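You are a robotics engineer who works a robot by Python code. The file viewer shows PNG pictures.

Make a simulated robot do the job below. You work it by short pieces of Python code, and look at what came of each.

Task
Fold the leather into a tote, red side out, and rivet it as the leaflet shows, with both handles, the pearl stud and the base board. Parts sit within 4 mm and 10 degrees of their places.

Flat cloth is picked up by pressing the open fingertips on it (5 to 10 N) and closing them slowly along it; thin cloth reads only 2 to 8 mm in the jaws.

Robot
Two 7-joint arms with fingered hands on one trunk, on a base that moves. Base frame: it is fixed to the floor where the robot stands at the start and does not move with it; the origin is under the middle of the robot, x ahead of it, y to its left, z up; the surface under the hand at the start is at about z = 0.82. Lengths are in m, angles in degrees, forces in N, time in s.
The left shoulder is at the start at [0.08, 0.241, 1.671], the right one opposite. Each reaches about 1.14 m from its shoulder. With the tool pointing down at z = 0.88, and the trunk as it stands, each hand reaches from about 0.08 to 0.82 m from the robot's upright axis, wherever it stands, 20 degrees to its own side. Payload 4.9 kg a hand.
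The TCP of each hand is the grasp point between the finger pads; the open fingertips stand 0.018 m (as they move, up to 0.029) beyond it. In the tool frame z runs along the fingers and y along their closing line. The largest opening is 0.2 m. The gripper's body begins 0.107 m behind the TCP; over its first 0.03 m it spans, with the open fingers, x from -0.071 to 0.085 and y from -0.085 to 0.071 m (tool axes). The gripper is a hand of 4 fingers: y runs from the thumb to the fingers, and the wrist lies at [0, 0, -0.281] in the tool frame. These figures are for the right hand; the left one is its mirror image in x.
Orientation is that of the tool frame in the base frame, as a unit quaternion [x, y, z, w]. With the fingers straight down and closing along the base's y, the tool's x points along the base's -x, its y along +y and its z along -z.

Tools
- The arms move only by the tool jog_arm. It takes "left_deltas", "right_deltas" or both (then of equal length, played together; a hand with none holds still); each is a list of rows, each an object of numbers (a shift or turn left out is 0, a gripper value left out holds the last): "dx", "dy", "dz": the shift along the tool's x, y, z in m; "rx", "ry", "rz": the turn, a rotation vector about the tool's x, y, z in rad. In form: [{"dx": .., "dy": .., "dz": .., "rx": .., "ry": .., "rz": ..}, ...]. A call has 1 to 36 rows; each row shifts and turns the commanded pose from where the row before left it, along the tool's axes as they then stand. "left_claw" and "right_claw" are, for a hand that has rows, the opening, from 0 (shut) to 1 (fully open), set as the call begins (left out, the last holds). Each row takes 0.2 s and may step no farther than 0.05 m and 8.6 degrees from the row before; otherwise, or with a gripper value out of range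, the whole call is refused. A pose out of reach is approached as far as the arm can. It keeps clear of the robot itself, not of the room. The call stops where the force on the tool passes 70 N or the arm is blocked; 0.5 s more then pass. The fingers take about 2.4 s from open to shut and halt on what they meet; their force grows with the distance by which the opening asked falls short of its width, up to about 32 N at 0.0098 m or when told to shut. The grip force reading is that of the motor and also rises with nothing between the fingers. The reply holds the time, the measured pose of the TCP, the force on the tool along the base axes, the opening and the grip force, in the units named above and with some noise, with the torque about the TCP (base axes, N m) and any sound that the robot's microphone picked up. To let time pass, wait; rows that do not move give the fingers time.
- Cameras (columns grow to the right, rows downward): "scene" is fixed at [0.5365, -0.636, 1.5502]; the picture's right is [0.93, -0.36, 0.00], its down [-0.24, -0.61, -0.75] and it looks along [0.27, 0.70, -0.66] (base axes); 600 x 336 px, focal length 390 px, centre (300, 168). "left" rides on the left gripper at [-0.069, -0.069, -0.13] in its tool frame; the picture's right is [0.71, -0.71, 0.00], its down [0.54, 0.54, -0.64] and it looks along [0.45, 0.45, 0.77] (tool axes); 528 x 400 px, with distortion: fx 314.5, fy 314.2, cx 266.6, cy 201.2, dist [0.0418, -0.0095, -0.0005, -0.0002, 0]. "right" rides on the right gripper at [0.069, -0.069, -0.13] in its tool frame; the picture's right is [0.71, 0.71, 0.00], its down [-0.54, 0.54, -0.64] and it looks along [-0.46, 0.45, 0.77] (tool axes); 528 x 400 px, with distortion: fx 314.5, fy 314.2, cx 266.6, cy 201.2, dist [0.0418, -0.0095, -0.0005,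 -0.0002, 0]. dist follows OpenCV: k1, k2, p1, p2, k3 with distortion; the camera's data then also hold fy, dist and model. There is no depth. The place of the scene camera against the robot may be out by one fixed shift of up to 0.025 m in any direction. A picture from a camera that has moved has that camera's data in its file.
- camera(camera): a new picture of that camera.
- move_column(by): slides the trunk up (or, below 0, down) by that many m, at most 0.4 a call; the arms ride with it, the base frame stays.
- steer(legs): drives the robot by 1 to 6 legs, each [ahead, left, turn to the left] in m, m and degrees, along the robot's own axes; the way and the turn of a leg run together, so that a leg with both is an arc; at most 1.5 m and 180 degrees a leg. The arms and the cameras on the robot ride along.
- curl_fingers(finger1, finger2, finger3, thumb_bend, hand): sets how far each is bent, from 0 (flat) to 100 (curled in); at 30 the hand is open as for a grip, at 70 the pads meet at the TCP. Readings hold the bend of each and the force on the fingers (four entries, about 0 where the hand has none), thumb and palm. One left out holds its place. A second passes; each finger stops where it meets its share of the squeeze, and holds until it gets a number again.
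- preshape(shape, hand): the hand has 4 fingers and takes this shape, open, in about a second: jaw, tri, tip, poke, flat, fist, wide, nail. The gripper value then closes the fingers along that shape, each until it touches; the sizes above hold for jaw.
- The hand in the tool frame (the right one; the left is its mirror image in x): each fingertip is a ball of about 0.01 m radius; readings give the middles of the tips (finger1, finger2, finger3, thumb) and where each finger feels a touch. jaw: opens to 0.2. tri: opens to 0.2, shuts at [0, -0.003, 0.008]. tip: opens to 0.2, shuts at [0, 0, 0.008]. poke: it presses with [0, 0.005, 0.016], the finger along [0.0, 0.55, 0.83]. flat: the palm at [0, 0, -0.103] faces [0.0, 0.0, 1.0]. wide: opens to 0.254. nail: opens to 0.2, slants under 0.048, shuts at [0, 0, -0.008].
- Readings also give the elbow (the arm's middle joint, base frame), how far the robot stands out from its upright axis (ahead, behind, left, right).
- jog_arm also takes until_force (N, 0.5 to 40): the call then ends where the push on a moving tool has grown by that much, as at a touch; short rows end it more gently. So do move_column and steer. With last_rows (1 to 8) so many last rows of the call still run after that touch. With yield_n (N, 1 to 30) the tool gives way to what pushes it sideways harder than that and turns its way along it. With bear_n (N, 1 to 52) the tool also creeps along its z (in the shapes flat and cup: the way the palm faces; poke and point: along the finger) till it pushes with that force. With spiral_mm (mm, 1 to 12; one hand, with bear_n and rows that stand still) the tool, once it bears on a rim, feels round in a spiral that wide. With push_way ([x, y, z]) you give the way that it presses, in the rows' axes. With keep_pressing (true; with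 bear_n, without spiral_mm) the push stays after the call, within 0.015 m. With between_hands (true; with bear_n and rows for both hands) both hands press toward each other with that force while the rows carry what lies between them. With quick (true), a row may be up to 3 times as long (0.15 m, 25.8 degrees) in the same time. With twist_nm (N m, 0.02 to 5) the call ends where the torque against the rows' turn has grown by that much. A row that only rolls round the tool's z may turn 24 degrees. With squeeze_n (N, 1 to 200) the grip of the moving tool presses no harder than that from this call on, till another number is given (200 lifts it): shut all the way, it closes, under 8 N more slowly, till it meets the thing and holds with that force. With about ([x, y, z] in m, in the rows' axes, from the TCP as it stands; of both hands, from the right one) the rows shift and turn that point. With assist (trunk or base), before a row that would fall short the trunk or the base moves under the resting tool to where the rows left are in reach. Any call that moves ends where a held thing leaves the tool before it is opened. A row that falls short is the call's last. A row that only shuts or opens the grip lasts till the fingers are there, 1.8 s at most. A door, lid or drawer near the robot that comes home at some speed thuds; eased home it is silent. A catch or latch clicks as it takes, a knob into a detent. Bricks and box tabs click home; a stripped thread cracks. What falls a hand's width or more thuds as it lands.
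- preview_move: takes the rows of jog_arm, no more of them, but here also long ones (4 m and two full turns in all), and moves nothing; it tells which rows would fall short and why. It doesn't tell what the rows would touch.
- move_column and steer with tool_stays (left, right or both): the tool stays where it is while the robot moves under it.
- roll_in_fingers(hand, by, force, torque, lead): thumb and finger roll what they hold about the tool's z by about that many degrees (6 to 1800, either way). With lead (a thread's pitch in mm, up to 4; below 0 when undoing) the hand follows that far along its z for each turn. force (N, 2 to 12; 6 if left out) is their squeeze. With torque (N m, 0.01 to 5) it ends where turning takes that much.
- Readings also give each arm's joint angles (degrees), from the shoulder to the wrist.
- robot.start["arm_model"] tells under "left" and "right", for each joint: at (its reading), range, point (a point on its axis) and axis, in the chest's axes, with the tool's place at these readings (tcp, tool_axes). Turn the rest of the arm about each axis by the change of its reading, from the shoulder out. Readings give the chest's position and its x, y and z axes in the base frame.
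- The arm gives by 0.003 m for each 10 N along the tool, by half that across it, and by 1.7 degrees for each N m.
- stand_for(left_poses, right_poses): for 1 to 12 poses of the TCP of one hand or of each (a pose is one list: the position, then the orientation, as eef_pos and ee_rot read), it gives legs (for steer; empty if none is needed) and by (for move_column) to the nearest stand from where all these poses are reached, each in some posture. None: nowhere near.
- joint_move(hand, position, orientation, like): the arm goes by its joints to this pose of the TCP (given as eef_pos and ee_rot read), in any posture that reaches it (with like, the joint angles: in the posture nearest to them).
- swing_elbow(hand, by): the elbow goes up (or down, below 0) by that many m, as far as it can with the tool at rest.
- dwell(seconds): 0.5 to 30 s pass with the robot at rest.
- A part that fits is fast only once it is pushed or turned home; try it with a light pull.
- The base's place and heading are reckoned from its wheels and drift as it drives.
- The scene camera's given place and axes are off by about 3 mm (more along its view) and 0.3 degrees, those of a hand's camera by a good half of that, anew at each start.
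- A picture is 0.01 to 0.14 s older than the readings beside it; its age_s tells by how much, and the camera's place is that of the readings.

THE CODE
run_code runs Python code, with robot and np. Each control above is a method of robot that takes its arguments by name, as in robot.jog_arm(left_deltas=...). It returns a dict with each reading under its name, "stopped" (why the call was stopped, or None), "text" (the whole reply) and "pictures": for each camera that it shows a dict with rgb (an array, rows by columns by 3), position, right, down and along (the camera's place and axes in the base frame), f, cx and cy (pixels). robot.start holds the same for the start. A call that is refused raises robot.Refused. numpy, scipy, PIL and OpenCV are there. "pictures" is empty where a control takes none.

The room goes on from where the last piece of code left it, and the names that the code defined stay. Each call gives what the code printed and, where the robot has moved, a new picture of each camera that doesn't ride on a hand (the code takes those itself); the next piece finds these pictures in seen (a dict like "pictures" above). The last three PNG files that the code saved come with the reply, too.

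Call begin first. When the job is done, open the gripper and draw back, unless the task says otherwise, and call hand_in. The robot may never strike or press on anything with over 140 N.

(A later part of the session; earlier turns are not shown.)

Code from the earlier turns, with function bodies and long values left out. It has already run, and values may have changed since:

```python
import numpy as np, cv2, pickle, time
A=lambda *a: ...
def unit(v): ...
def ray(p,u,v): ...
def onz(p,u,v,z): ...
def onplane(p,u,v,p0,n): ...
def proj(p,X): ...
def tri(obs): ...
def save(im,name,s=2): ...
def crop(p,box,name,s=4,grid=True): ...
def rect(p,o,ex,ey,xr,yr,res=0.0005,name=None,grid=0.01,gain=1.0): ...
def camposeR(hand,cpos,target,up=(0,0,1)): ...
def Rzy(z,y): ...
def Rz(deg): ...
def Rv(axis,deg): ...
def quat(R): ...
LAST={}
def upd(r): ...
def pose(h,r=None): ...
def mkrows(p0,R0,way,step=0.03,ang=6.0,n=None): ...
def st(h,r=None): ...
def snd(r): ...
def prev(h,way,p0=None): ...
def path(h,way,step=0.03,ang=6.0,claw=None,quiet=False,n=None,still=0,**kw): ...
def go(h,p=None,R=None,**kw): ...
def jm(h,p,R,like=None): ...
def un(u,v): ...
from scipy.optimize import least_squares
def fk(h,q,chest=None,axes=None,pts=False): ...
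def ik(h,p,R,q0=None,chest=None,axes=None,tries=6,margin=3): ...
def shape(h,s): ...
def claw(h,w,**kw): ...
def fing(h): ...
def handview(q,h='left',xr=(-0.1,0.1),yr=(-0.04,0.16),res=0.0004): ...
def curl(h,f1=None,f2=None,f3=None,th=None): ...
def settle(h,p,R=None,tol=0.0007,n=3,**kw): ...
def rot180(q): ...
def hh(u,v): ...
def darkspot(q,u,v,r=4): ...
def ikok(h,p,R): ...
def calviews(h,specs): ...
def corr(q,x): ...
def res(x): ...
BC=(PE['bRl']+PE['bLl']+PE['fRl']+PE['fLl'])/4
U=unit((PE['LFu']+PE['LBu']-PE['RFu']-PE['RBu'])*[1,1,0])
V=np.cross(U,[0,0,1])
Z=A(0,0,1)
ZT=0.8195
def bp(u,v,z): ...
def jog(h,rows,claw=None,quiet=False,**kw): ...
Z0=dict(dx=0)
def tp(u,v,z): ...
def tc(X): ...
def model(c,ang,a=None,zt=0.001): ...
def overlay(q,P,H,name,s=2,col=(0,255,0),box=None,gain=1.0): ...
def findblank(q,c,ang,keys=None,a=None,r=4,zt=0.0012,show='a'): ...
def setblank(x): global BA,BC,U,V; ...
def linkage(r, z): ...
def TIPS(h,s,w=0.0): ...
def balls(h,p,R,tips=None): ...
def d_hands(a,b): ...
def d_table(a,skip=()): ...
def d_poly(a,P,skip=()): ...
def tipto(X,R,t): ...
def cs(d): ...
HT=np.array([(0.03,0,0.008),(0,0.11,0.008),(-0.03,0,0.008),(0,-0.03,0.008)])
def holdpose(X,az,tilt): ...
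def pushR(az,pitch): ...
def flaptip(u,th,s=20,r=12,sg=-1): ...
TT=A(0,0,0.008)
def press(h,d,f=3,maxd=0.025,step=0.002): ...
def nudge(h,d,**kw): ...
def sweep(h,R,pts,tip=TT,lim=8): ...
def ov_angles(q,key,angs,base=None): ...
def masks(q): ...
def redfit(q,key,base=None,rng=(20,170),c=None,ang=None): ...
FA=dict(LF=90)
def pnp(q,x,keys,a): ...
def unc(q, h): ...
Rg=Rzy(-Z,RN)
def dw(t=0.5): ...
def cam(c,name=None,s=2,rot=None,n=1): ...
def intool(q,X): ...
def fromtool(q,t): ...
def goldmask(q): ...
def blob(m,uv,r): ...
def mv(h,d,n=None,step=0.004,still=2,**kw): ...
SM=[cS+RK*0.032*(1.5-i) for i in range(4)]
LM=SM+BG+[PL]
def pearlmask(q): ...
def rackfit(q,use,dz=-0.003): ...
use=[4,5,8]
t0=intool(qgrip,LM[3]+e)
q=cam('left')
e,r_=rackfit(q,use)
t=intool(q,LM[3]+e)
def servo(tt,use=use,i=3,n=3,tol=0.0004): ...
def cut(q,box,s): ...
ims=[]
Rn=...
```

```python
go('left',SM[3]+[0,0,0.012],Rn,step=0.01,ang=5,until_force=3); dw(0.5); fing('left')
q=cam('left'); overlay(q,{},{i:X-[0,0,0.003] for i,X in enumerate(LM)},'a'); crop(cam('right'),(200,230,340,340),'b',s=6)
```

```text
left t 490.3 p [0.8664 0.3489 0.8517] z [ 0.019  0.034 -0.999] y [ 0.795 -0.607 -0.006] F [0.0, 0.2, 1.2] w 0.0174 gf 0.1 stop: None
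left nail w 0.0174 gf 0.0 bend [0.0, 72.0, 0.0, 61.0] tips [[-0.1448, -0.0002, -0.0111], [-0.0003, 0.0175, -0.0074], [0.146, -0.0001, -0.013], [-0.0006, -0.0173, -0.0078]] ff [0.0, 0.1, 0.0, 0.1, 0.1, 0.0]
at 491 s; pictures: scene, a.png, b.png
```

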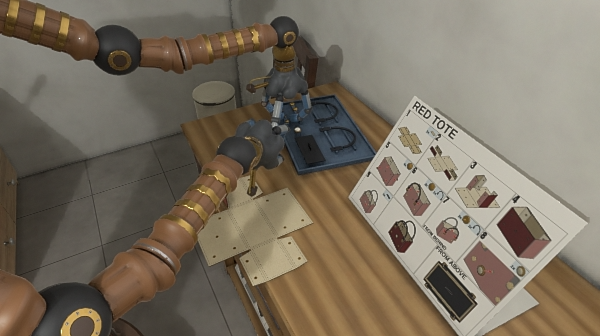

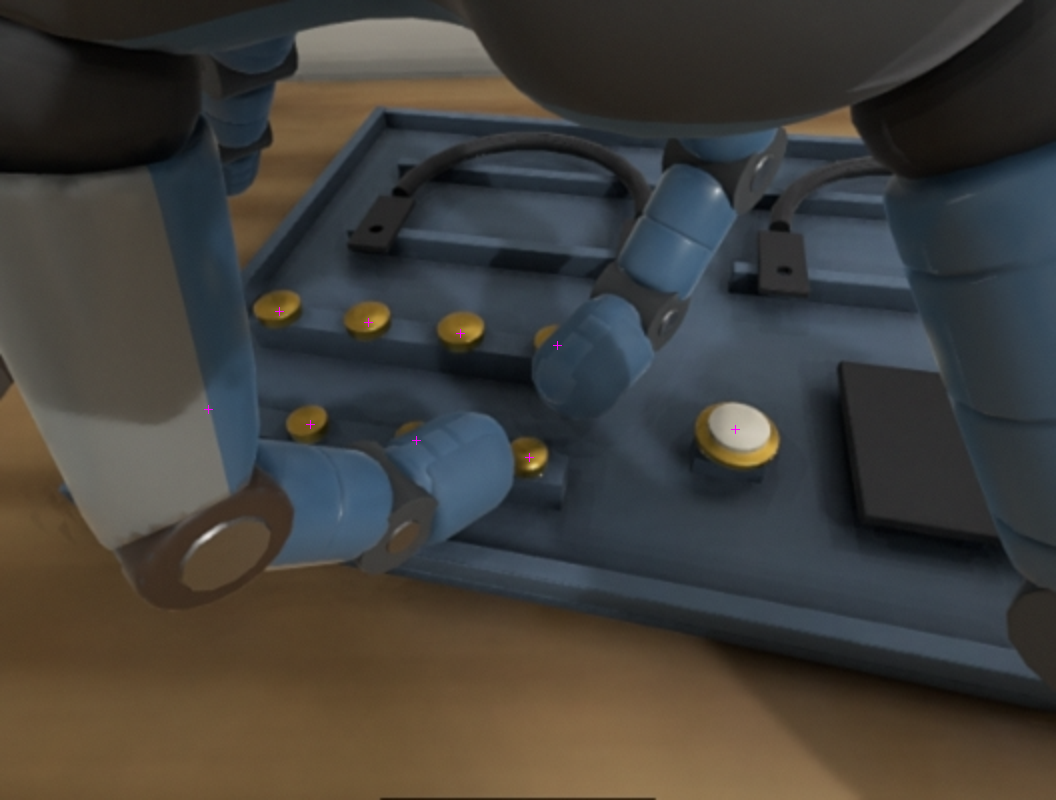

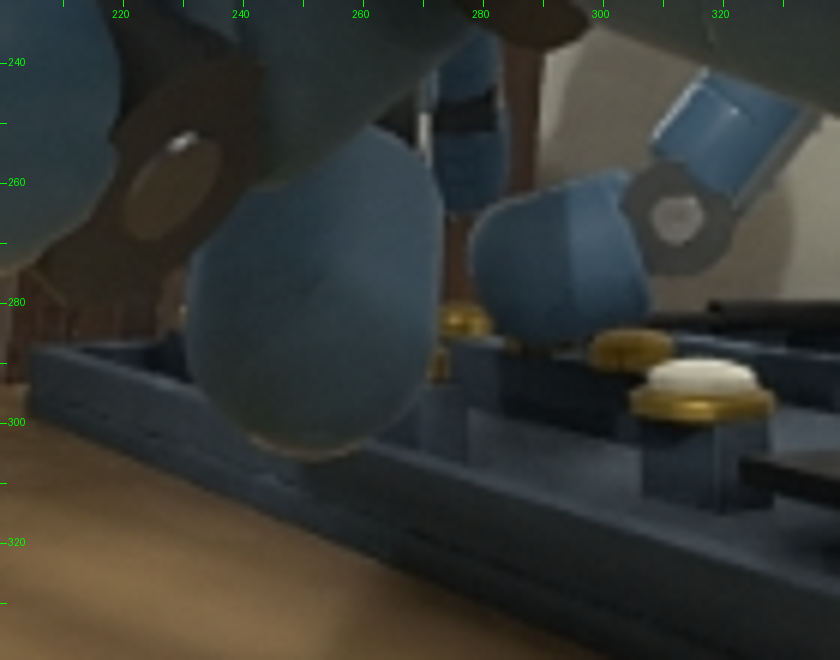

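```python
use=[1,4,5,6]
def rackfit(q,use,dz=-0.003):
    m=goldmask(q); ob=[]
    for i in use:
        c,a=blob(m,proj(q,LM[i]+[0,0,dz]),10)
        if c is not None: ob.append((i,c))
    f=lambda y: np.concatenate([proj(q,LM[i]+[0,0,dz]+y)-c for i,c in ob])
    s=least_squares(f,np.zeros(3),x_scale=0.001); return s.x+[0,0,dz],np.round(s.fun,1)
e,r_=rackfit(q,use); print(intool(q,LM[3]+e)*1000,r_)
ims=[]
def tryh(h):
    claw('left',0.085); dw(0.5)
    servo(A(0,0,(-7.6+h+2.5+3)/1000),use=use,n=2); mv('left',[0,0,-0.003],step=0.001,until_force=1.5); q=cam('left'); e,r_=rackfit(q,use); print('h',h,intool(q,LM[3]+e)*1000,r_); 
    jog('left',[Z0]*2,claw=0,squeeze_n=2.5,quiet=True); fing('left'); a=cut(cam('left'),(215,170,325,250),5)
    mv('left',[0,0,0.0035],step=0.001); dw(0.5); fing('left'); ims.append(np.hstack([a,cut(cam('left'),(215,170,325,250),5)]))
    mv('left',[0,0,-0.0035],step=0.001,quiet=True,until_force=1.5); claw('left',0.085)
tryh(7.5); tryh(5.5)
save(np.vstack(ims),'a',1)
```

```text
[-2.5403 -0.9195 10.8566] [-0.  -0.3 -0.2  0.3 -0.  -0.1  0.2  0.1]
servo err [-0.49  0.37  0.08]
left t 494.4 p [0.8651 0.346  0.8427] z [ 0.019  0.034 -0.999] y [ 0.797 -0.603 -0.005] F [0.4, 0.0, 0.4] w 0.0174 gf 0.1 stop: None
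h 7.5 [-0.3554  0.0946  2.345 ] [ 0.2 -0.4 -0.4  0.4 -0.1 -0.   0.3  0. ]
left nail w 0.0032 gf 2.8 bend [3.0, 74.0, 12.0, 64.0] tips [[-0.138, 0.0001, -0.0063], [-0.0001, 0.0132, -0.0076], [0.1355, 0.0001, -0.0046], [-0.0002, -0.0109, -0.008]] ff [0.1, 3.0, 0.0, 0.1, 2.9, 0.0]
left t 497.3 p [0.8657 0.3459 0.8465] z [ 0.019  0.034 -0.999] y [ 0.797 -0.603 -0.005] F [-0.1, 0.2, 0.1] w 0.0032 gf 2.7 stop: None
left nail w 0.0032 gf 2.3 bend [0.0, 74.0, 13.0, 64.0] tips [[-0.1409, -0.0001, -0.007], [-0.0001, 0.0132, -0.0076], [0.1345, 0.0, -0.0048], [-0.0002, -0.0109, -0.008]] ff [0.0, 2.9, 0.1, 0.0, 2.8, 0.1]
servo err [-0.7  -0.62 -0.67]
left t 504.9 p [0.8636 0.3455 0.8394] z [ 0.022  0.033 -0.999] y [ 0.797 -0.604 -0.003] F [0.3, 0.0, 0.3] w 0.0161 gf 0.0 stop: None
h 5.5 [ 0.5133  0.1241 -0.1908] [ 0.1 -0.3 -0.4  0.4  0.  -0.   0.2 -0. ]
left nail w 0.0104 gf 2.9 bend [12.0, 73.0, 11.0, 63.0] tips [[-0.1356, 0.0002, -0.0046], [-0.0001, 0.0156, -0.0067], [0.1368, 0.0002, -0.0051], [0.0, -0.0142, -0.0077]] ff [0.0, 3.4, 0.1, 0.0, 2.5, 0.0]
left t 507.3 p [0.8641 0.3465 0.8421] z [ 0.019  0.034 -0.999] y [ 0.797 -0.603 -0.005] F [-0.4, 0.6, -0.2] w 0.0095 gf 2.9 stop: stopped in row 4 (left hand): the held thing left the tool; the commanded pose is now the measured one
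left nail w 0.0064 gf 2.5 bend [0.0, 74.0, 0.0, 63.0] tips [[-0.1415, -0.0001, -0.0089], [0.0002, 0.0121, -0.0089], [0.1411, -0.0005, -0.009], [-0.0005, -0.0131, -0.0089]] ff [0.0, 1.5, 0.0, 0.0, 1.6, 0.0]
at 511 s; pictures: scene, a.png
```

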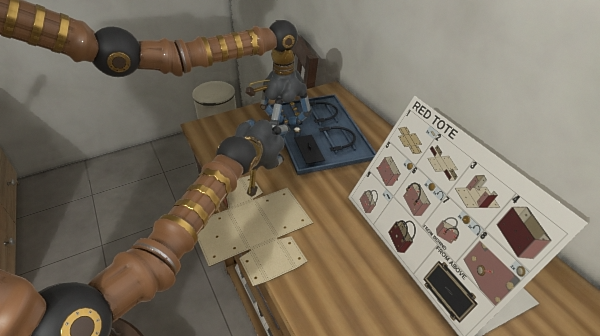

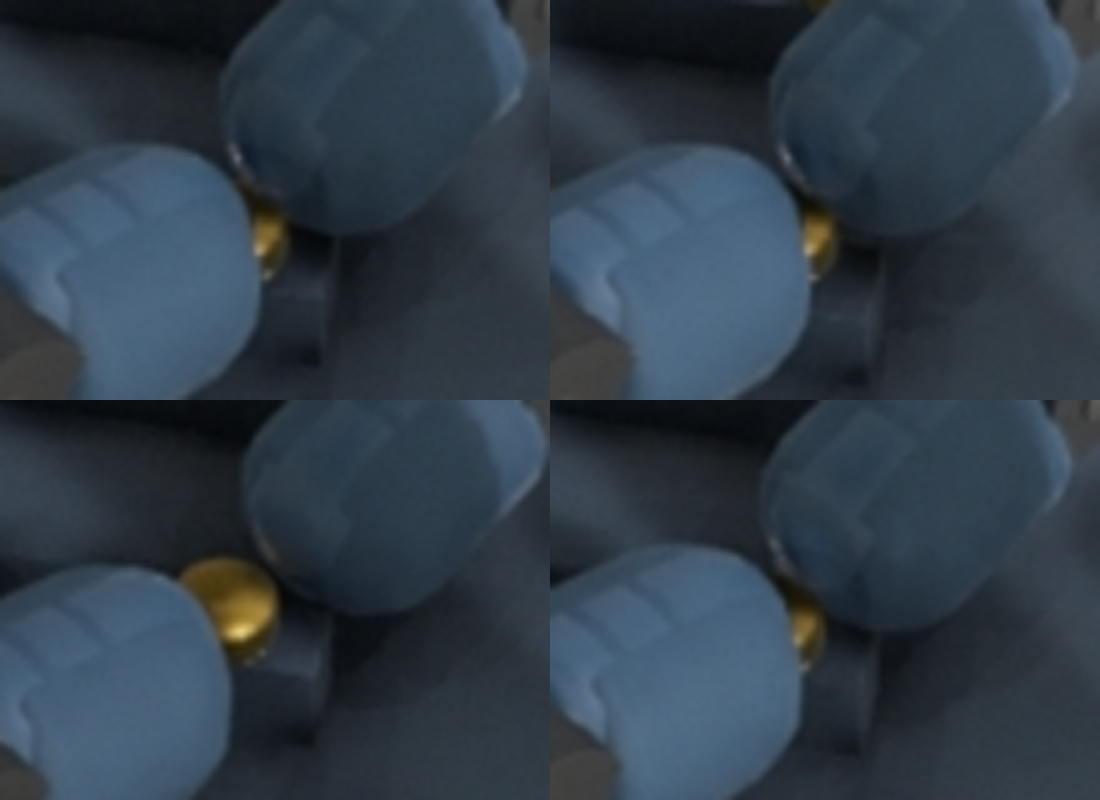

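```python
claw('left',0.11); mv('left',[0,0,0.02],step=0.004,quiet=True); q=cam('left'); crop(q,(130,120,420,300),'a',s=3)
mv('left',[0,0,0.07],step=0.02,quiet=True)
go('right',[0.66,-0.05,1.0],None,quiet=True)
r=upd(robot.move_column(by=0.14)); print(LAST['chest position']); 
Rp=pushR(BA+12,45)@Rz(30)
shape('right','jaw'); shape('right','poke')
go('right',[0.50,-0.22,0.98],Rp,ang=8); print(LAST['right_joint angles'])
ph,Rh=holdpose(bp(-102,22,12),BA-115,13)
shape('left','jaw'); claw('left',0.2); curl('left',15,30,62,62)
print(ik('left',ph,Rh),prev('left',[(ph+[0,0,0.06],Rh),(ph,Rh)]))
HTl=HT*[-1,1,1]; HT2=HTl.copy(); HT2[0]=[-0.131,0,-0.004]
for T in (HTl,HT2):
    print([d_hands(balls('right',tipto(flaptip(-135,th),Rp,TT),Rp,TIPS('right','poke')),balls('left',ph,Rh,T)) for th in [-10,45,90,125]])
```

```text
[0.008, 0.0006, 1.5646]
right t 525.7 p [ 0.4959 -0.2179  0.9798] z [ 0.666  0.229 -0.709] y [ 0.744 -0.271  0.611] F [-0.6, -0.2, 0.1] w 0.0001 gf 0.1 stop: None
[107.1, 50.8, -144.3, 128.4, 0.6, -45.5, 68.4]
(np.float64(0.0), array([-10.,  37., -35.,  51.,   8., -87., -70.])) every row is in reach
left fingertips at the last pose, as now bent (base frame): [[0.684, 0.009, 0.852], [0.708, -0.038, 0.845], [0.748, -0.013, 0.855], [0.728, 0.024, 0.862]]
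[(55, 'f2.1', 'f2.1'), (61, 'f2.1', 'f2.1'), (50, 'th.tip', 'f2.2'), (38, 'th.tip', 'f2.2')]
[(55, 'f2.1', 'f2.1'), (61, 'f2.1', 'f2.1'), (50, 'th.tip', 'f2.2'), (38, 'th.tip', 'f2.2')]
at 532 s; pictures: scene, a.png
```

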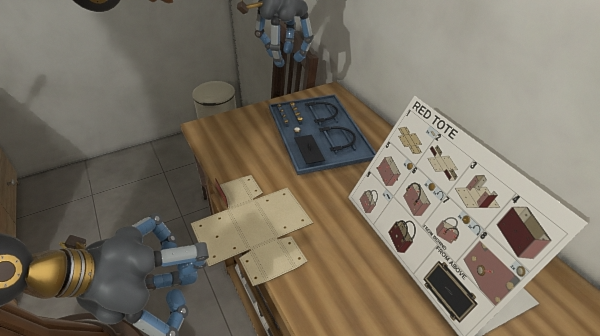

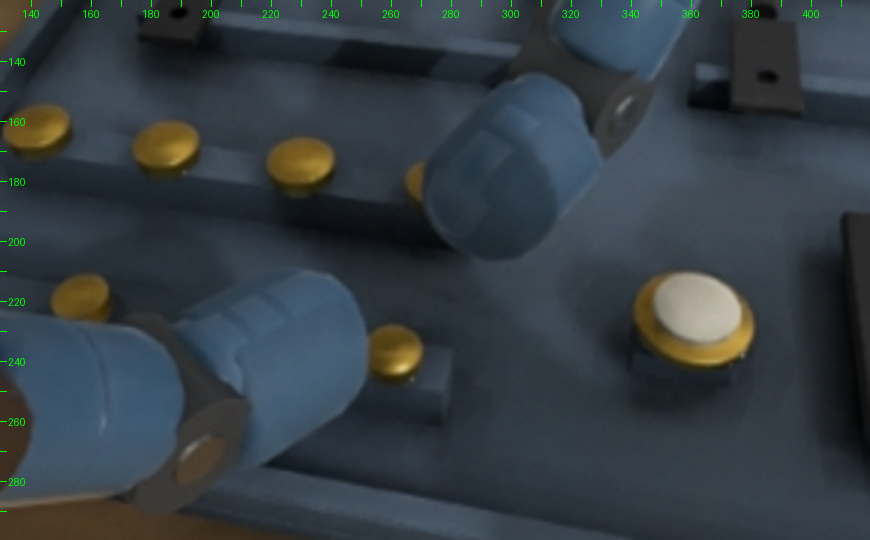

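```python
e,qq=ik('right',pose('right')[0],Rp,q0=[4,-35,-5,131,0,-50,24]); print(e,qq)
jm('right',[0.49,-0.22,0.98],Rp,like=qq)
fing('left')
path('left',[(ph+[0,0.05,0.12],Rh),(ph+[0,0,0.012],Rh)],ang=8); fing('left'); print(d_table(balls('left',ph,Rh),['f2']))
press('left',-Z,3); mv('left',-Z*0.001); fing('left')
path('right',[(tipto(bp(-135,-110,10),Rp,TT),Rp),(tipto(bp(-135,-95,-20),Rp,TT),Rp)],step=0.02)
go('right',tipto(bp(-135,-63,-19),Rp,TT),Rp,step=0.01,until_force=4)
q=cam('left'); overlay(q,*model(BC,BA,FA),'a')
```

```text
0.0 [ -4. -30.   8. 128.  22. -57.   4.]
right t 540.3 p [ 0.4898 -0.2191  0.9804] z [ 0.666  0.235 -0.708] y [ 0.744 -0.274  0.609] F [-0.1, -0.5, -0.5] w 0.0001 gf 0.1 stop: None
   J [-3.0, -31.0, 8.4, 129.0, 23.7, -57.0, 2.9]
left fingers w 0.0949 gf 0.1 bend [32.0, 33.0, 62.0, 62.0] tips [[-0.1058, -0.0001, 0.0091], [-0.0001, 0.1026, 0.0094], [0.0299, -0.0008, 0.0078], [-0.0001, -0.0301, 0.0081]] ff [0.1, 0.0, 0.0, 0.0, 0.0, 0.1]
left t 544.0 p [ 0.7182 -0.0053  0.8768] z [ 0.072  0.218 -0.973] y [-0.298 -0.927 -0.23 ] F [0.7, -0.1, 0.9] w 0.1175 gf 0.1 stop: None
left fingers w 0.1175 gf 0.1 bend [17.0, 30.0, 62.0, 62.0] tips [[-0.1286, 0.0004, -0.0038], [0.0, 0.1091, 0.0079], [0.0299, -0.0008, 0.0078], [-0.0001, -0.0301, 0.0081]] ff [0.0, 0.0, 0.1, 0.1, 0.0, 0.1]
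(26, 'f3.tip')
left t 546.1 p [ 0.7197 -0.0066  0.8646] z [ 0.074  0.212 -0.975] y [-0.302 -0.927 -0.224] F [-0.3, -0.1, 0.0] w 0.1175 gf 0.0 stop: stopped in row 8 (left hand): the force on the tool changed by as much as was asked; the commanded pose now lies on the row's line, as far along as the tool got
left t 546.8 p [ 0.7192 -0.0069  0.8641] z [ 0.076  0.211 -0.975] y [-0.299 -0.927 -0.224] F [0.7, -0.2, 1.3] w 0.1175 gf 1.1 stop: None
left fingers w 0.1175 gf 1.1 bend [17.0, 30.0, 62.0, 62.0] tips [[-0.1286, 0.0004, -0.0038], [-0.0006, 0.1102, 0.0078], [0.0299, -0.0008, 0.0078], [-0.0001, -0.0301, 0.0081]] ff [0.0, 1.7, 0.0, 0.0, 0.0, 0.1]
right t 550.2 p [ 0.572  -0.1521  0.8067] z [ 0.669  0.23  -0.707] y [ 0.742 -0.269  0.614] F [-0.3, 0.4, -0.5] w 0.0001 gf 0.0 stop: None
right t 551.8 p [ 0.5986 -0.1538  0.8072] z [ 0.671  0.225 -0.707] y [ 0.74  -0.276  0.614] F [-1.1, 0.7, 1.0] w 0.0001 gf 0.0 stop: None
at 552 s; pictures: scene, a.png
```

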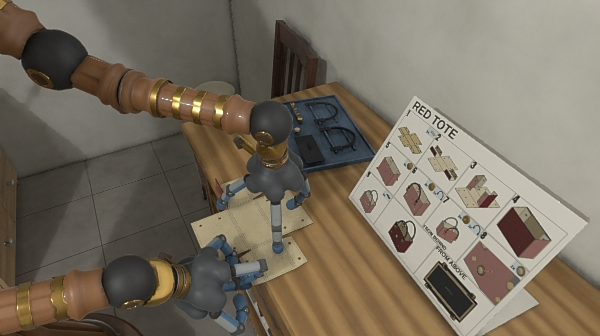

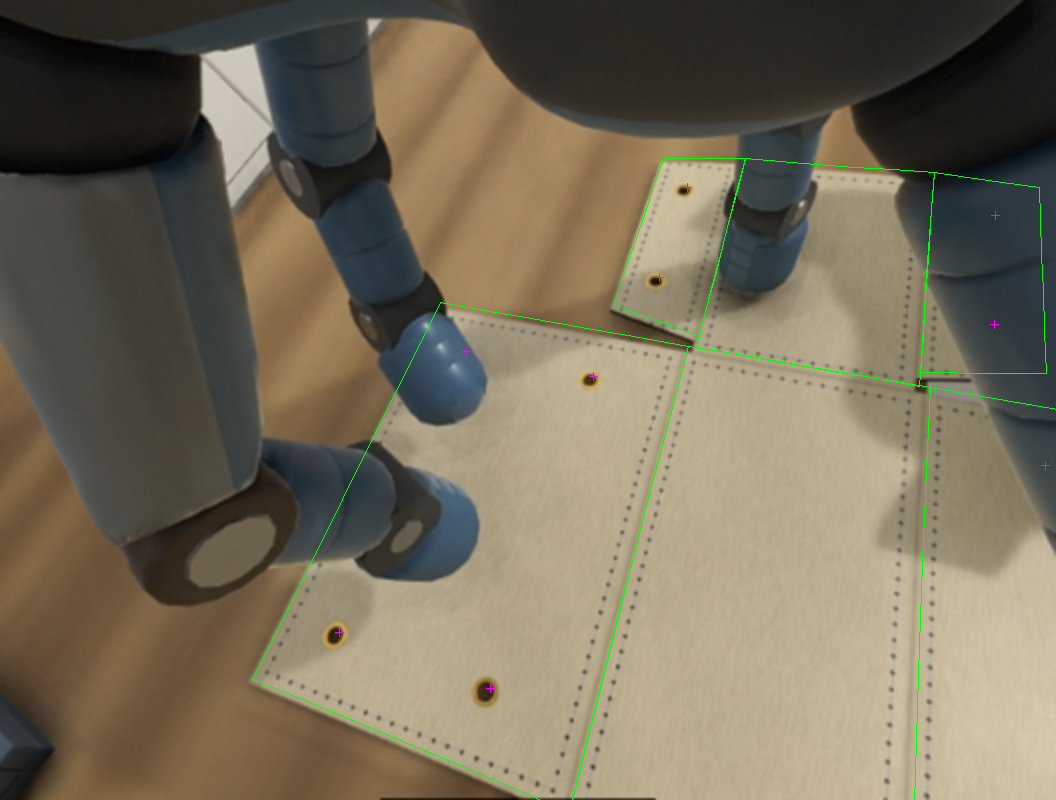

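```python
mv('left',-Z*0.0012)
def arcpath(h,R,pts,tip=TT,step=0.004,lim=8,**kw):
    q=cam(h); p0=(q['tp']+pose(h)[0])/2
    rows=mkrows(p0,pose(h)[1],[(tipto(X,R,tip),R) for X in pts],step=step)+[Z0,Z0]
    while rows:
        r=jog(h,rows[:36],until_force=lim,quiet=True,**kw); rows=rows[36:]
        if r['stopped']: break
    t=pose(h)[0]+pose(h)[1]@tip-BC; print(h,'tip',np.round(1000*A(t@U,t@V,t@Z),1),'F',LAST[h+'_ft_force'],'ff',LAST[h+'_finger forces'][:5],r['stopped'])
arcpath('right',Rp,[flaptip(-135,th,s=s_) for th,s_ in [(-8,25),(5,23),(20,22),(40,21),(60,21),(80,21),(100,21),(116,21)]])
q1=cam('left')
arcpath('right',Rp,[bp(-135,-48,26),bp(-135,-72,25)])
q2=cam('left')
def camfix(q,keys,a=None,r=6):
    H=model(BC,BA,a,0.0012)[1]; ob=[]
    for k in keys:
        uv=proj(q,H[k]); ob.append((H[k],darkspot(q,*darkspot(q,*uv,r=r+3),r=r)))
    def f(y):
        qq=dict(q); qq['position']=q['position']+y; return np.concatenate([proj(qq,X)-d for X,d in ob])
    s=least_squares(f,np.zeros(3),x_scale=0.001); qq=dict(q); qq['position']=q['position']+s.x; print('camfix',s.x*1000,np.abs(s.fun).max()); return qq
q1,q2=[camfix(q,['RBu','RBl','bRl','bLl','bLu']) for q in (q1,q2)]
save(np.hstack([overlay(q,ov_angles(q,'RF',[60,75,90,120]),{},None,s=4,box=(368,50,528,220),gain=1.2) for q in (q1,q2)]),'a',1)
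```

```text
left t 552.5 p [ 0.7196 -0.0064  0.8636] z [ 0.071  0.21  -0.975] y [-0.3   -0.928 -0.222] F [-0.2, 0.5, 1.6] w 0.1175 gf 1.3 stop: None
right tip [-134.7  -35.5   24.7] F [0.0, 0.0, 0.8] ff [0.0, 0.1, 0.0, 0.1, 1.0] None
right tip [-135.2  -71.    23.5] F [0.3, -0.2, -0.5] ff [0.0, 0.1, 0.0, 0.0, 0.1] None
camfix [-0.3386  0.5291 -0.0761] 0.14954343475477572
camfix [-0.3604  0.5978  0.0239] 0.18847930568412607
at 561 s; pictures: scene, a.png
```

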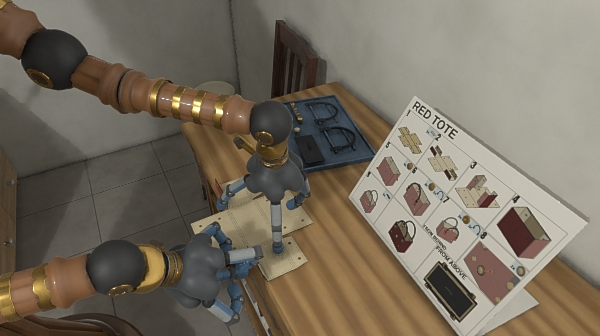

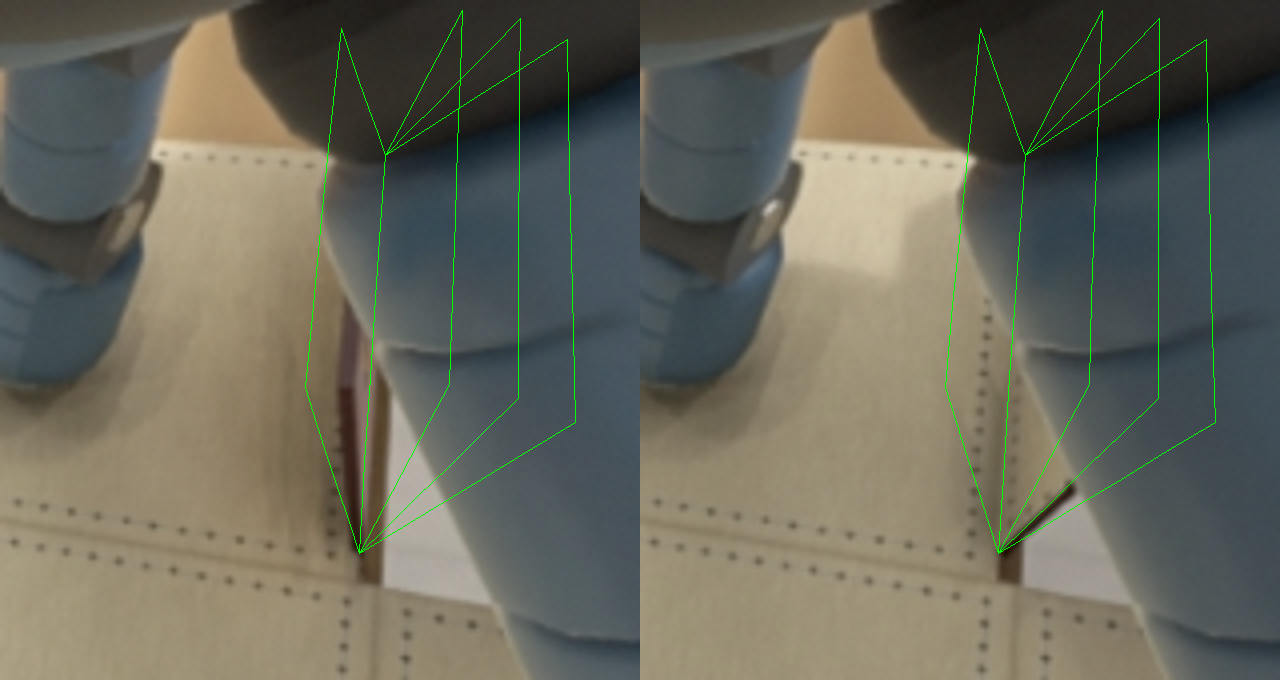

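```python
FA=dict(LF=90,RF=73)
go('right',tipto(bp(-170,-130,100),Rp,TT),Rp,quiet=True)
mv('left',Z*0.06,step=0.015,quiet=True)
T2_=A(0,0.11,0.008)
pl_,Rl=holdpose(bp(138,-16,24),BA-75,13)
shape('right','jaw'); claw('right',0.2); curl('right',12,30,62,62)
ph,Rh=holdpose(bp(98,24,12),BA+115,13)
HR=HT.copy(); HR[0]=[0.133,0,-0.005]
print(d_hands(balls('left',pl_,Rl),balls('right',ph,Rh,HR)),d_poly(balls('right',ph,Rh,HR),model(BC,BA,FA)[0],['f2']),d_table(balls('left',pl_,Rl),['f2']),ik('left',pl_,Rl))
print([np.round(1000*A((t-BC)@U,(t-BC)@V,t[2]-ZT)) for t in pl_+np.array(LAST['left_fingertips'])@Rl.T])
go('left',pl_+[0,0,0.06],Rl,ang=8)
path('right',[(ph+[-0.04,-0.1,0.1],Rh),(ph+[0,0,0.012],Rh)],ang=8); fing('right')
press('right',-Z,3); mv('right',-Z*0.002); fing('right')
go('left',pl_,Rl,step=0.01,until_force=3)
q=cam('right'); overlay(q,*model(BC,BA,FA),'a')
```

```text
(18, 'wrist', 'wrist') (18, 'f1.tip', 'RF') (38, 'f3.tip') (np.float64(0.0), array([   5.,   10.,  -15.,   88.,   -9., -105.,  -60.]))
[array([ 205., -167.,   60.]), array([138., -17.,  24.]), array([250., -15.,  49.]), array([270., -51.,  55.])]
left t 571.9 p [0.5803 0.2288 0.9372] z [-0.085  0.21  -0.974] y [ 0.362 -0.904 -0.227] F [0.2, 0.4, 0.2] w 0.1175 gf 0.2 stop: None
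right t 577.8 p [0.7162 0.0069 0.8782] z [ 0.114 -0.195 -0.974] y [-0.521  0.823 -0.226] F [-1.1, 0.0, 0.1] w 0.1259 gf 0.0 stop: None
right fingers w 0.1259 gf 0.0 bend [12.0, 30.0, 62.0, 62.0] tips [[0.1367, -0.0003, -0.0064], [-0.0004, 0.1099, 0.0091], [-0.0299, -0.0007, 0.0075], [-0.0001, -0.0302, 0.0085]] ff [0.0, 0.0, 0.0, 0.0, 0.1, 0.0]
right t 580.0 p [0.7187 0.004  0.8644] z [ 0.114 -0.193 -0.975] y [-0.521  0.824 -0.224] F [1.0, -0.9, -0.3] w 0.1259 gf 0.7 stop: stopped in row 9 (right hand): the force on the tool changed by as much as was asked; the commanded pose now lies on the row's line, as far along as the tool got
right t 580.6 p [0.718  0.0047 0.8631] z [ 0.112 -0.189 -0.976] y [-0.519  0.826 -0.22 ] F [0.1, -1.4, 2.8] w 0.1259 gf 1.4 stop: None
right fingers w 0.1259 gf 1.4 bend [12.0, 30.0, 62.0, 62.0] tips [[0.1362, -0.0006, -0.0078], [-0.0004, 0.1099, 0.0091], [-0.0299, -0.0007, 0.0075], [-0.0001, -0.0302, 0.0085]] ff [0.0, 2.9, 0.1, 0.0, 0.0, 0.1]
left t 583.4 p [0.5785 0.2289 0.8771] z [-0.087  0.21  -0.974] y [ 0.361 -0.904 -0.227] F [-0.1, -0.2, -0.5] w 0.1175 gf 0.0 stop: None
at 583 s; pictures: scene, a.png
```

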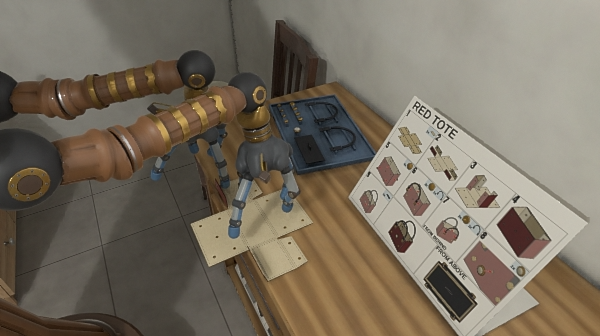

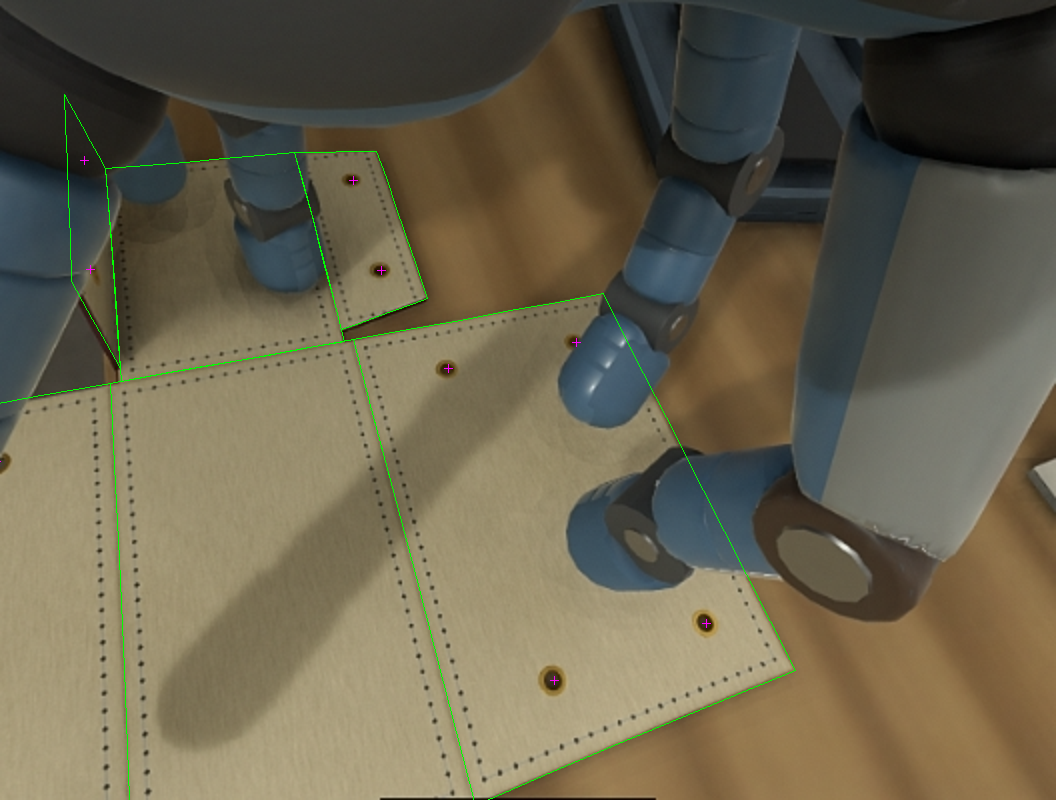

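```python
arcpath('left',Rl,[bp(138,-30,25),bp(138,-45,22.5)],tip=T2_); q1=cam('left')
arcpath('left',Rl,[bp(138,-30,27),bp(138,-14,27)],tip=T2_); q2=cam('left')
save(np.hstack([overlay(q,ov_angles(q,'LF',[30,60,75,90]),{},None,s=3,box=(290,60,490,260),gain=1.2) for q in (q1,q2)]),'a',1)
q=cam('right'); overlay(q,ov_angles(q,'LF',[60,75,90]),{},'b',s=4,box=(0,40,180,220))
```

```text
left tip [136.9 -45.7  22.8] F [0.7, 0.3, 1.0] ff [0.1, 0.3, 0.0, 0.0, 0.0] None
left tip [139.  -15.8  26.3] F [0.2, -0.7, 0.7] ff [0.0, 0.0, 0.1, 0.0, 0.1] None
at 588 s; pictures: scene, a.png, b.png
```

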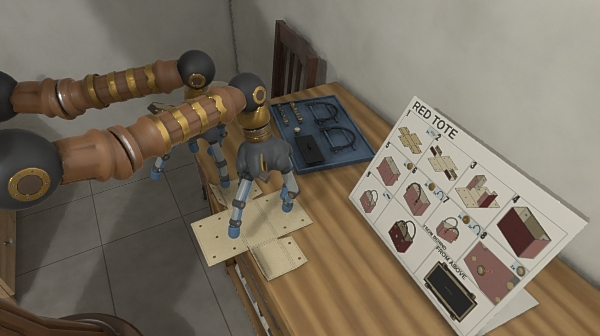

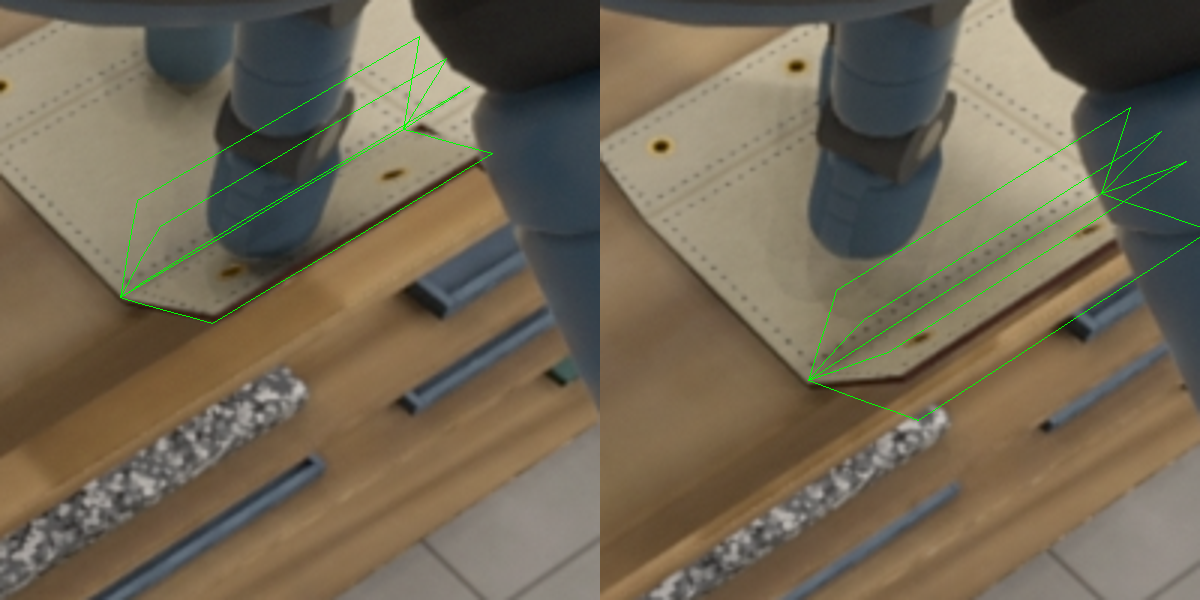

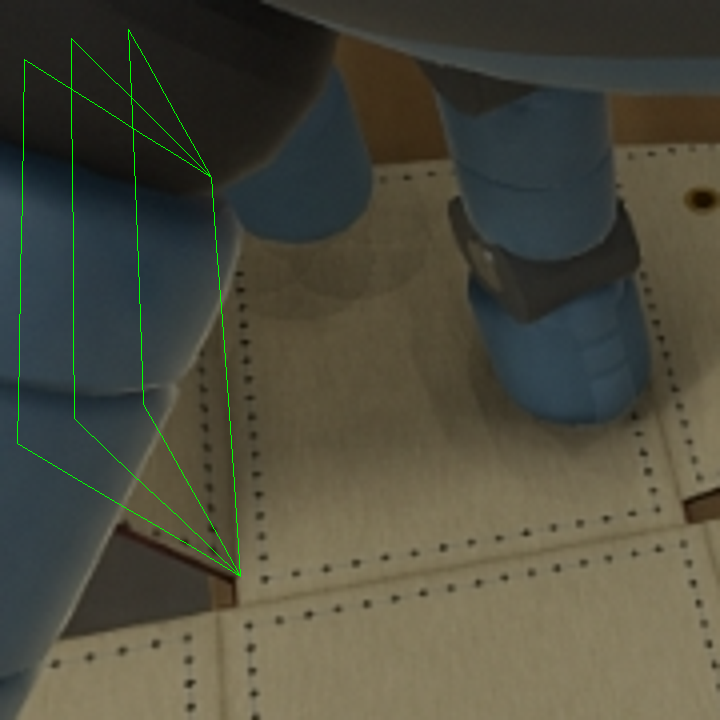

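```python
arcpath('left',Rl,[bp(138,-20,48),bp(138,-76,48),bp(138,-76,20)],tip=T2_,step=0.008)
arcpath('left',Rl,[bp(138,-50,20),bp(138,-35,24.5)],tip=T2_); q1=cam('right')
arcpath('left',Rl,[bp(138,-50,24),bp(138,-70,26)],tip=T2_); q2=cam('right')
save(np.hstack([overlay(q,ov_angles(q,'LF',[60,75,90,120]),{},None,s=3.5,box=(0,40,180,220),gain=1.2) for q in (q1,q2)]),'a',1)
```

```text
left tip [137.8 -76.4  18.6] F [-0.7, 0.9, -0.5] ff [0.1, 0.0, 0.0, 0.0, 0.1] None
left tip [137.7 -35.5  24.3] F [-2.1, 0.9, 0.4] ff [0.0, 1.3, 0.1, 0.1, 0.1] None
left tip [138.9 -69.8  26. ] F [-0.6, -0.2, -0.5] ff [0.0, 0.0, 0.1, 0.0, 0.0] None
at 599 s; pictures: scene, a.png
```

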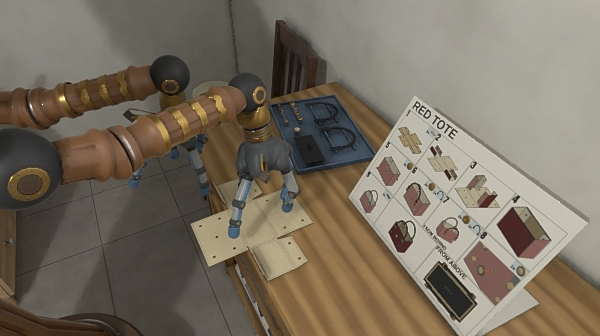

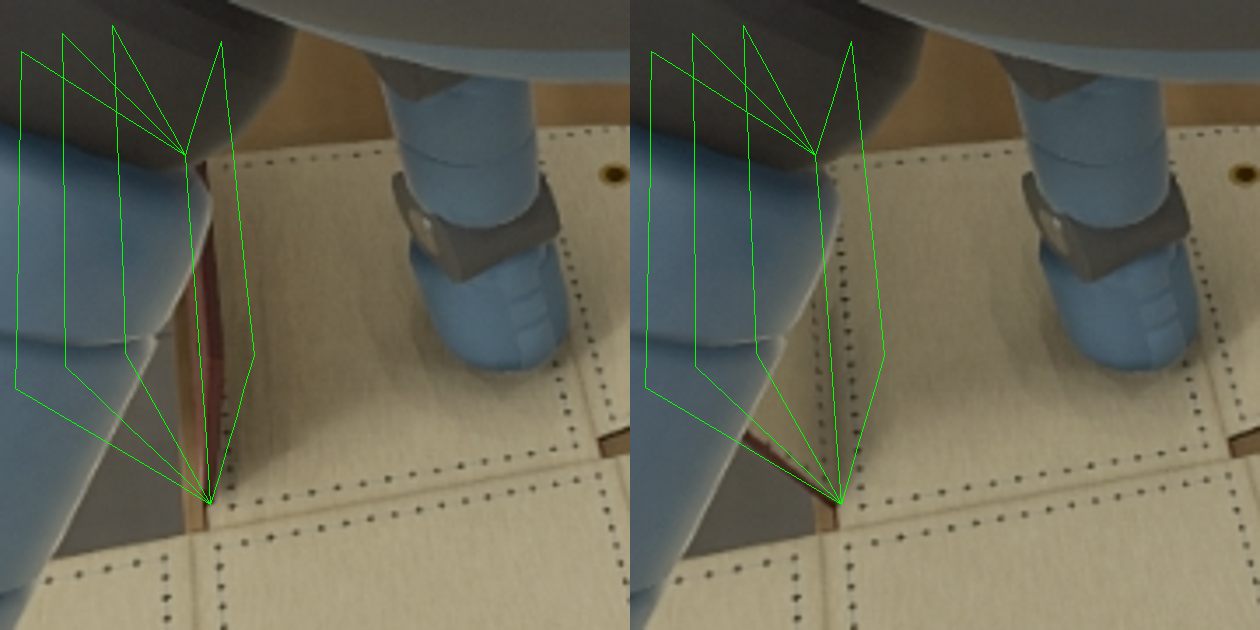

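```python
FA=dict(LF=69,RF=73)
mv('left',Z*0.07+U*0.03,step=0.02,quiet=True); mv('right',Z*0.06,step=0.02,quiet=True)
pv,Rv_=camposeR('right',bp(-330,-30,260),bp(20,0,0),up=(0,0,-1))
go('right',pv,Rv_,ang=8); shape('right','jaw')
shape('left','tip')
Rt=Rzy(-Z,bp(108,-62,0)-bp(-108,-15,0))
go('left',bp(0,-38.5,80),Rt,ang=8); fing('left'); print(LAST['left_joint angles'])
def rotway(p0,R0,C,deg,n,shift=(0,0,0)):
    return [(C+Rz(deg*i/n)@(p0-C)+A(shift)*i/n,Rz(deg*i/n)@R0) for i in range(1,n+1)]
w=rotway(bp(0,-38.5,22),Rt,BC,-185,6); print(prev('left',[(bp(0,-38.5,22),Rt)]+w))
print([d_hands(balls('left',p_,R_),balls('right',*pose('right')))[0] for p_,R_ in w])
q=cam('right'); keys=[k for k in model(BC,BA)[1] if k[:2] not in('LF','RF')]; x=findblank(q,BC,BA,keys=keys,a=FA)
```

```text
right t 604.8 p [ 0.6598 -0.21    0.9764] z [-0.004  0.228 -0.974] y [-0.734  0.661  0.158] F [-0.1, 0.2, 0.1] w 0.1259 gf 0.1 stop: None
left t 613.5 p [ 0.611  -0.0108  0.8988] z [-0.005  0.003 -1.   ] y [-0.329  0.944  0.005] F [-0.4, -1.5, -0.6] w 0.1977 gf 0.0 stop: None
left tip w 0.1977 gf 0.0 bend [0.0, 30.0, 0.0, 31.0] tips [[-0.1461, 0.0003, -0.013], [0.0001, 0.1087, 0.0082], [0.1455, 0.0, -0.0139], [0.0004, -0.11, 0.008]] ff [0.0, 0.1, 0.0, 0.0, 0.0, 0.1]
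[-71.9, 31.6, 71.5, 83.0, -30.0, -93.5, 110.6]
every row is in reach
left fingertips at the last pose, as now bent (base frame): [[0.549, -0.043, 0.854], [0.717, -0.112, 0.833], [0.832, 0.03, 0.855], [0.663, 0.1, 0.833]]
[45, 45, 44, 77, 70, 47]
blank [ 0.6536 -0.0081  7.1554] 13 res 1.0 0.33 table coords [-13.5  42.    0. ]
at 614 s; pictures: scene, a.png
```

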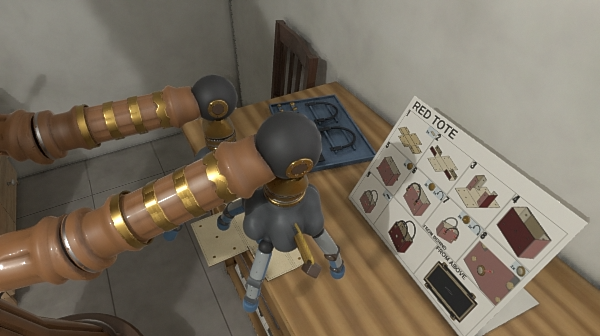

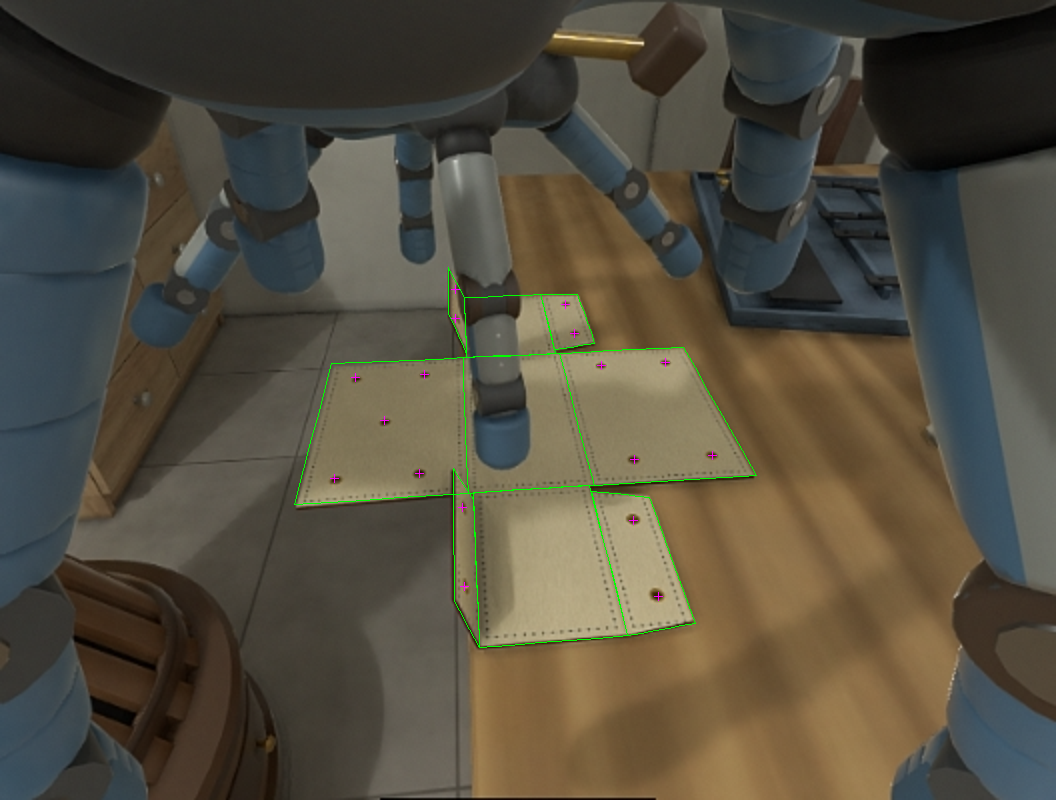

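```python
go('left',bp(0,-38.5,25),Rt,step=0.008,until_force=3)
p0=bp(0,-38.5,25); R1=Rz(-5.5)@Rt
def rel(h,p0,R0,way,step=0.01,ang=3,still=2,**kw):
    rows=mkrows(p0,R0,way,step,ang)+[Z0]*still
    while rows:
        r=jog(h,rows[:36],quiet=True,**kw); rows=rows[36:]
        if r['stopped']: break
    st(h); return r
w=[(p0,R1)]+rotway(p0,R1,BC,-45,18)
rel('left',p0,Rt,w); fing('left'); cur=w[-1]
q=cam('right'); overlay(q,*model(BC,BA-45,FA),'a')
```

```text
left t 616.1 p [ 0.6147 -0.0112  0.8448] z [ 0.004  0.001 -1.   ] y [-0.329  0.944 -0.001] F [0.2, 1.0, -0.5] w 0.1977 gf 0.0 stop: None
left t 620.7 p [0.6211 0.0165 0.8456] z [-0.001  0.004 -1.   ] y [0.513 0.858 0.003] F [1.1, 0.5, -0.3] w 0.1978 gf 0.0 stop: None
left tip w 0.1978 gf 0.0 bend [0.0, 30.0, 0.0, 31.0] tips [[-0.1461, 0.0003, -0.013], [0.0001, 0.1087, 0.0082], [0.1455, 0.0, -0.0139], [0.0004, -0.11, 0.008]] ff [0.0, 0.1, 0.1, 0.1, 0.3, 0.0]
at 621 s; pictures: scene, a.png
```

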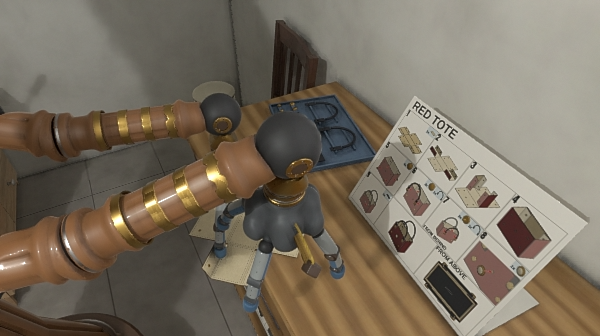

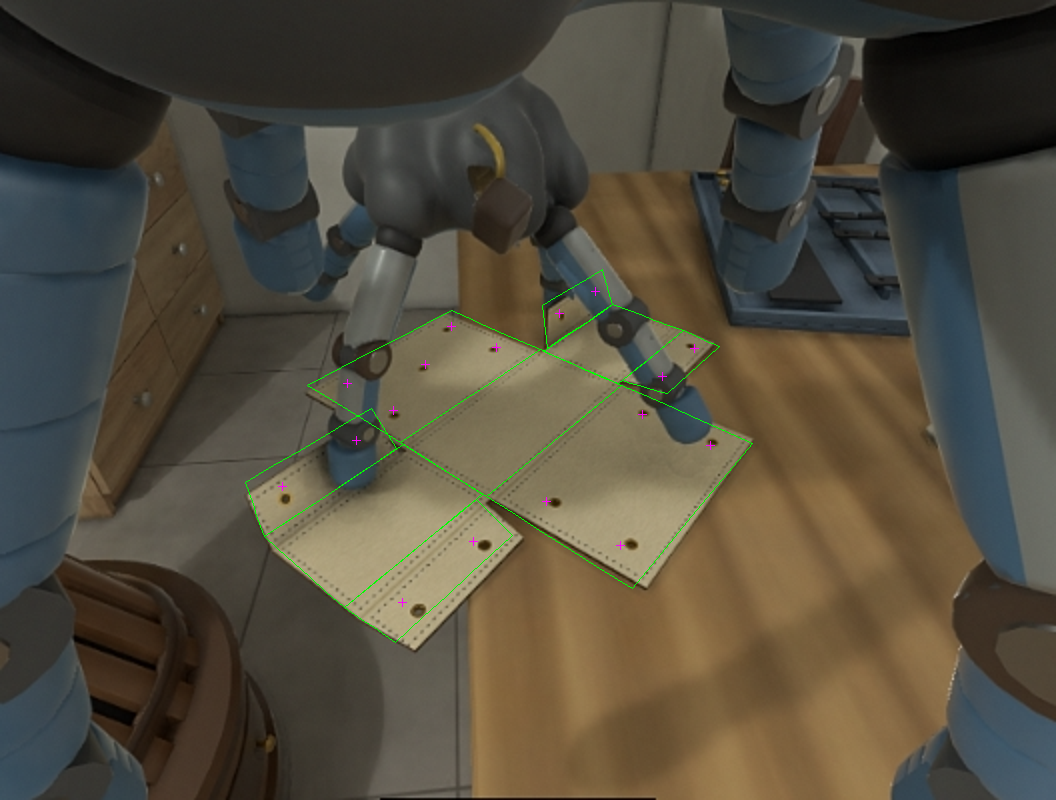

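```python
w=rotway(*cur,BC,-55,22); rel('left',*cur,w); cur=w[-1]; fing('left')
q=cam('right'); overlay(q,*model(BC,BA-98,FA),'a')
```

```text
left t 625.6 p [0.6544 0.0322 0.8451] z [ 0.003  0.    -1.   ] y [0.998 0.069 0.003] F [-0.7, 0.2, 0.3] w 0.1978 gf 0.1 stop: None
left tip w 0.1978 gf 0.1 bend [0.0, 30.0, 0.0, 31.0] tips [[-0.1461, 0.0003, -0.013], [0.0001, 0.1087, 0.0082], [0.1455, 0.0, -0.0139], [0.0004, -0.11, 0.008]] ff [0.0, 0.1, 0.0, 0.0, 0.3, 0.0]
at 626 s; pictures: scene, a.png
```

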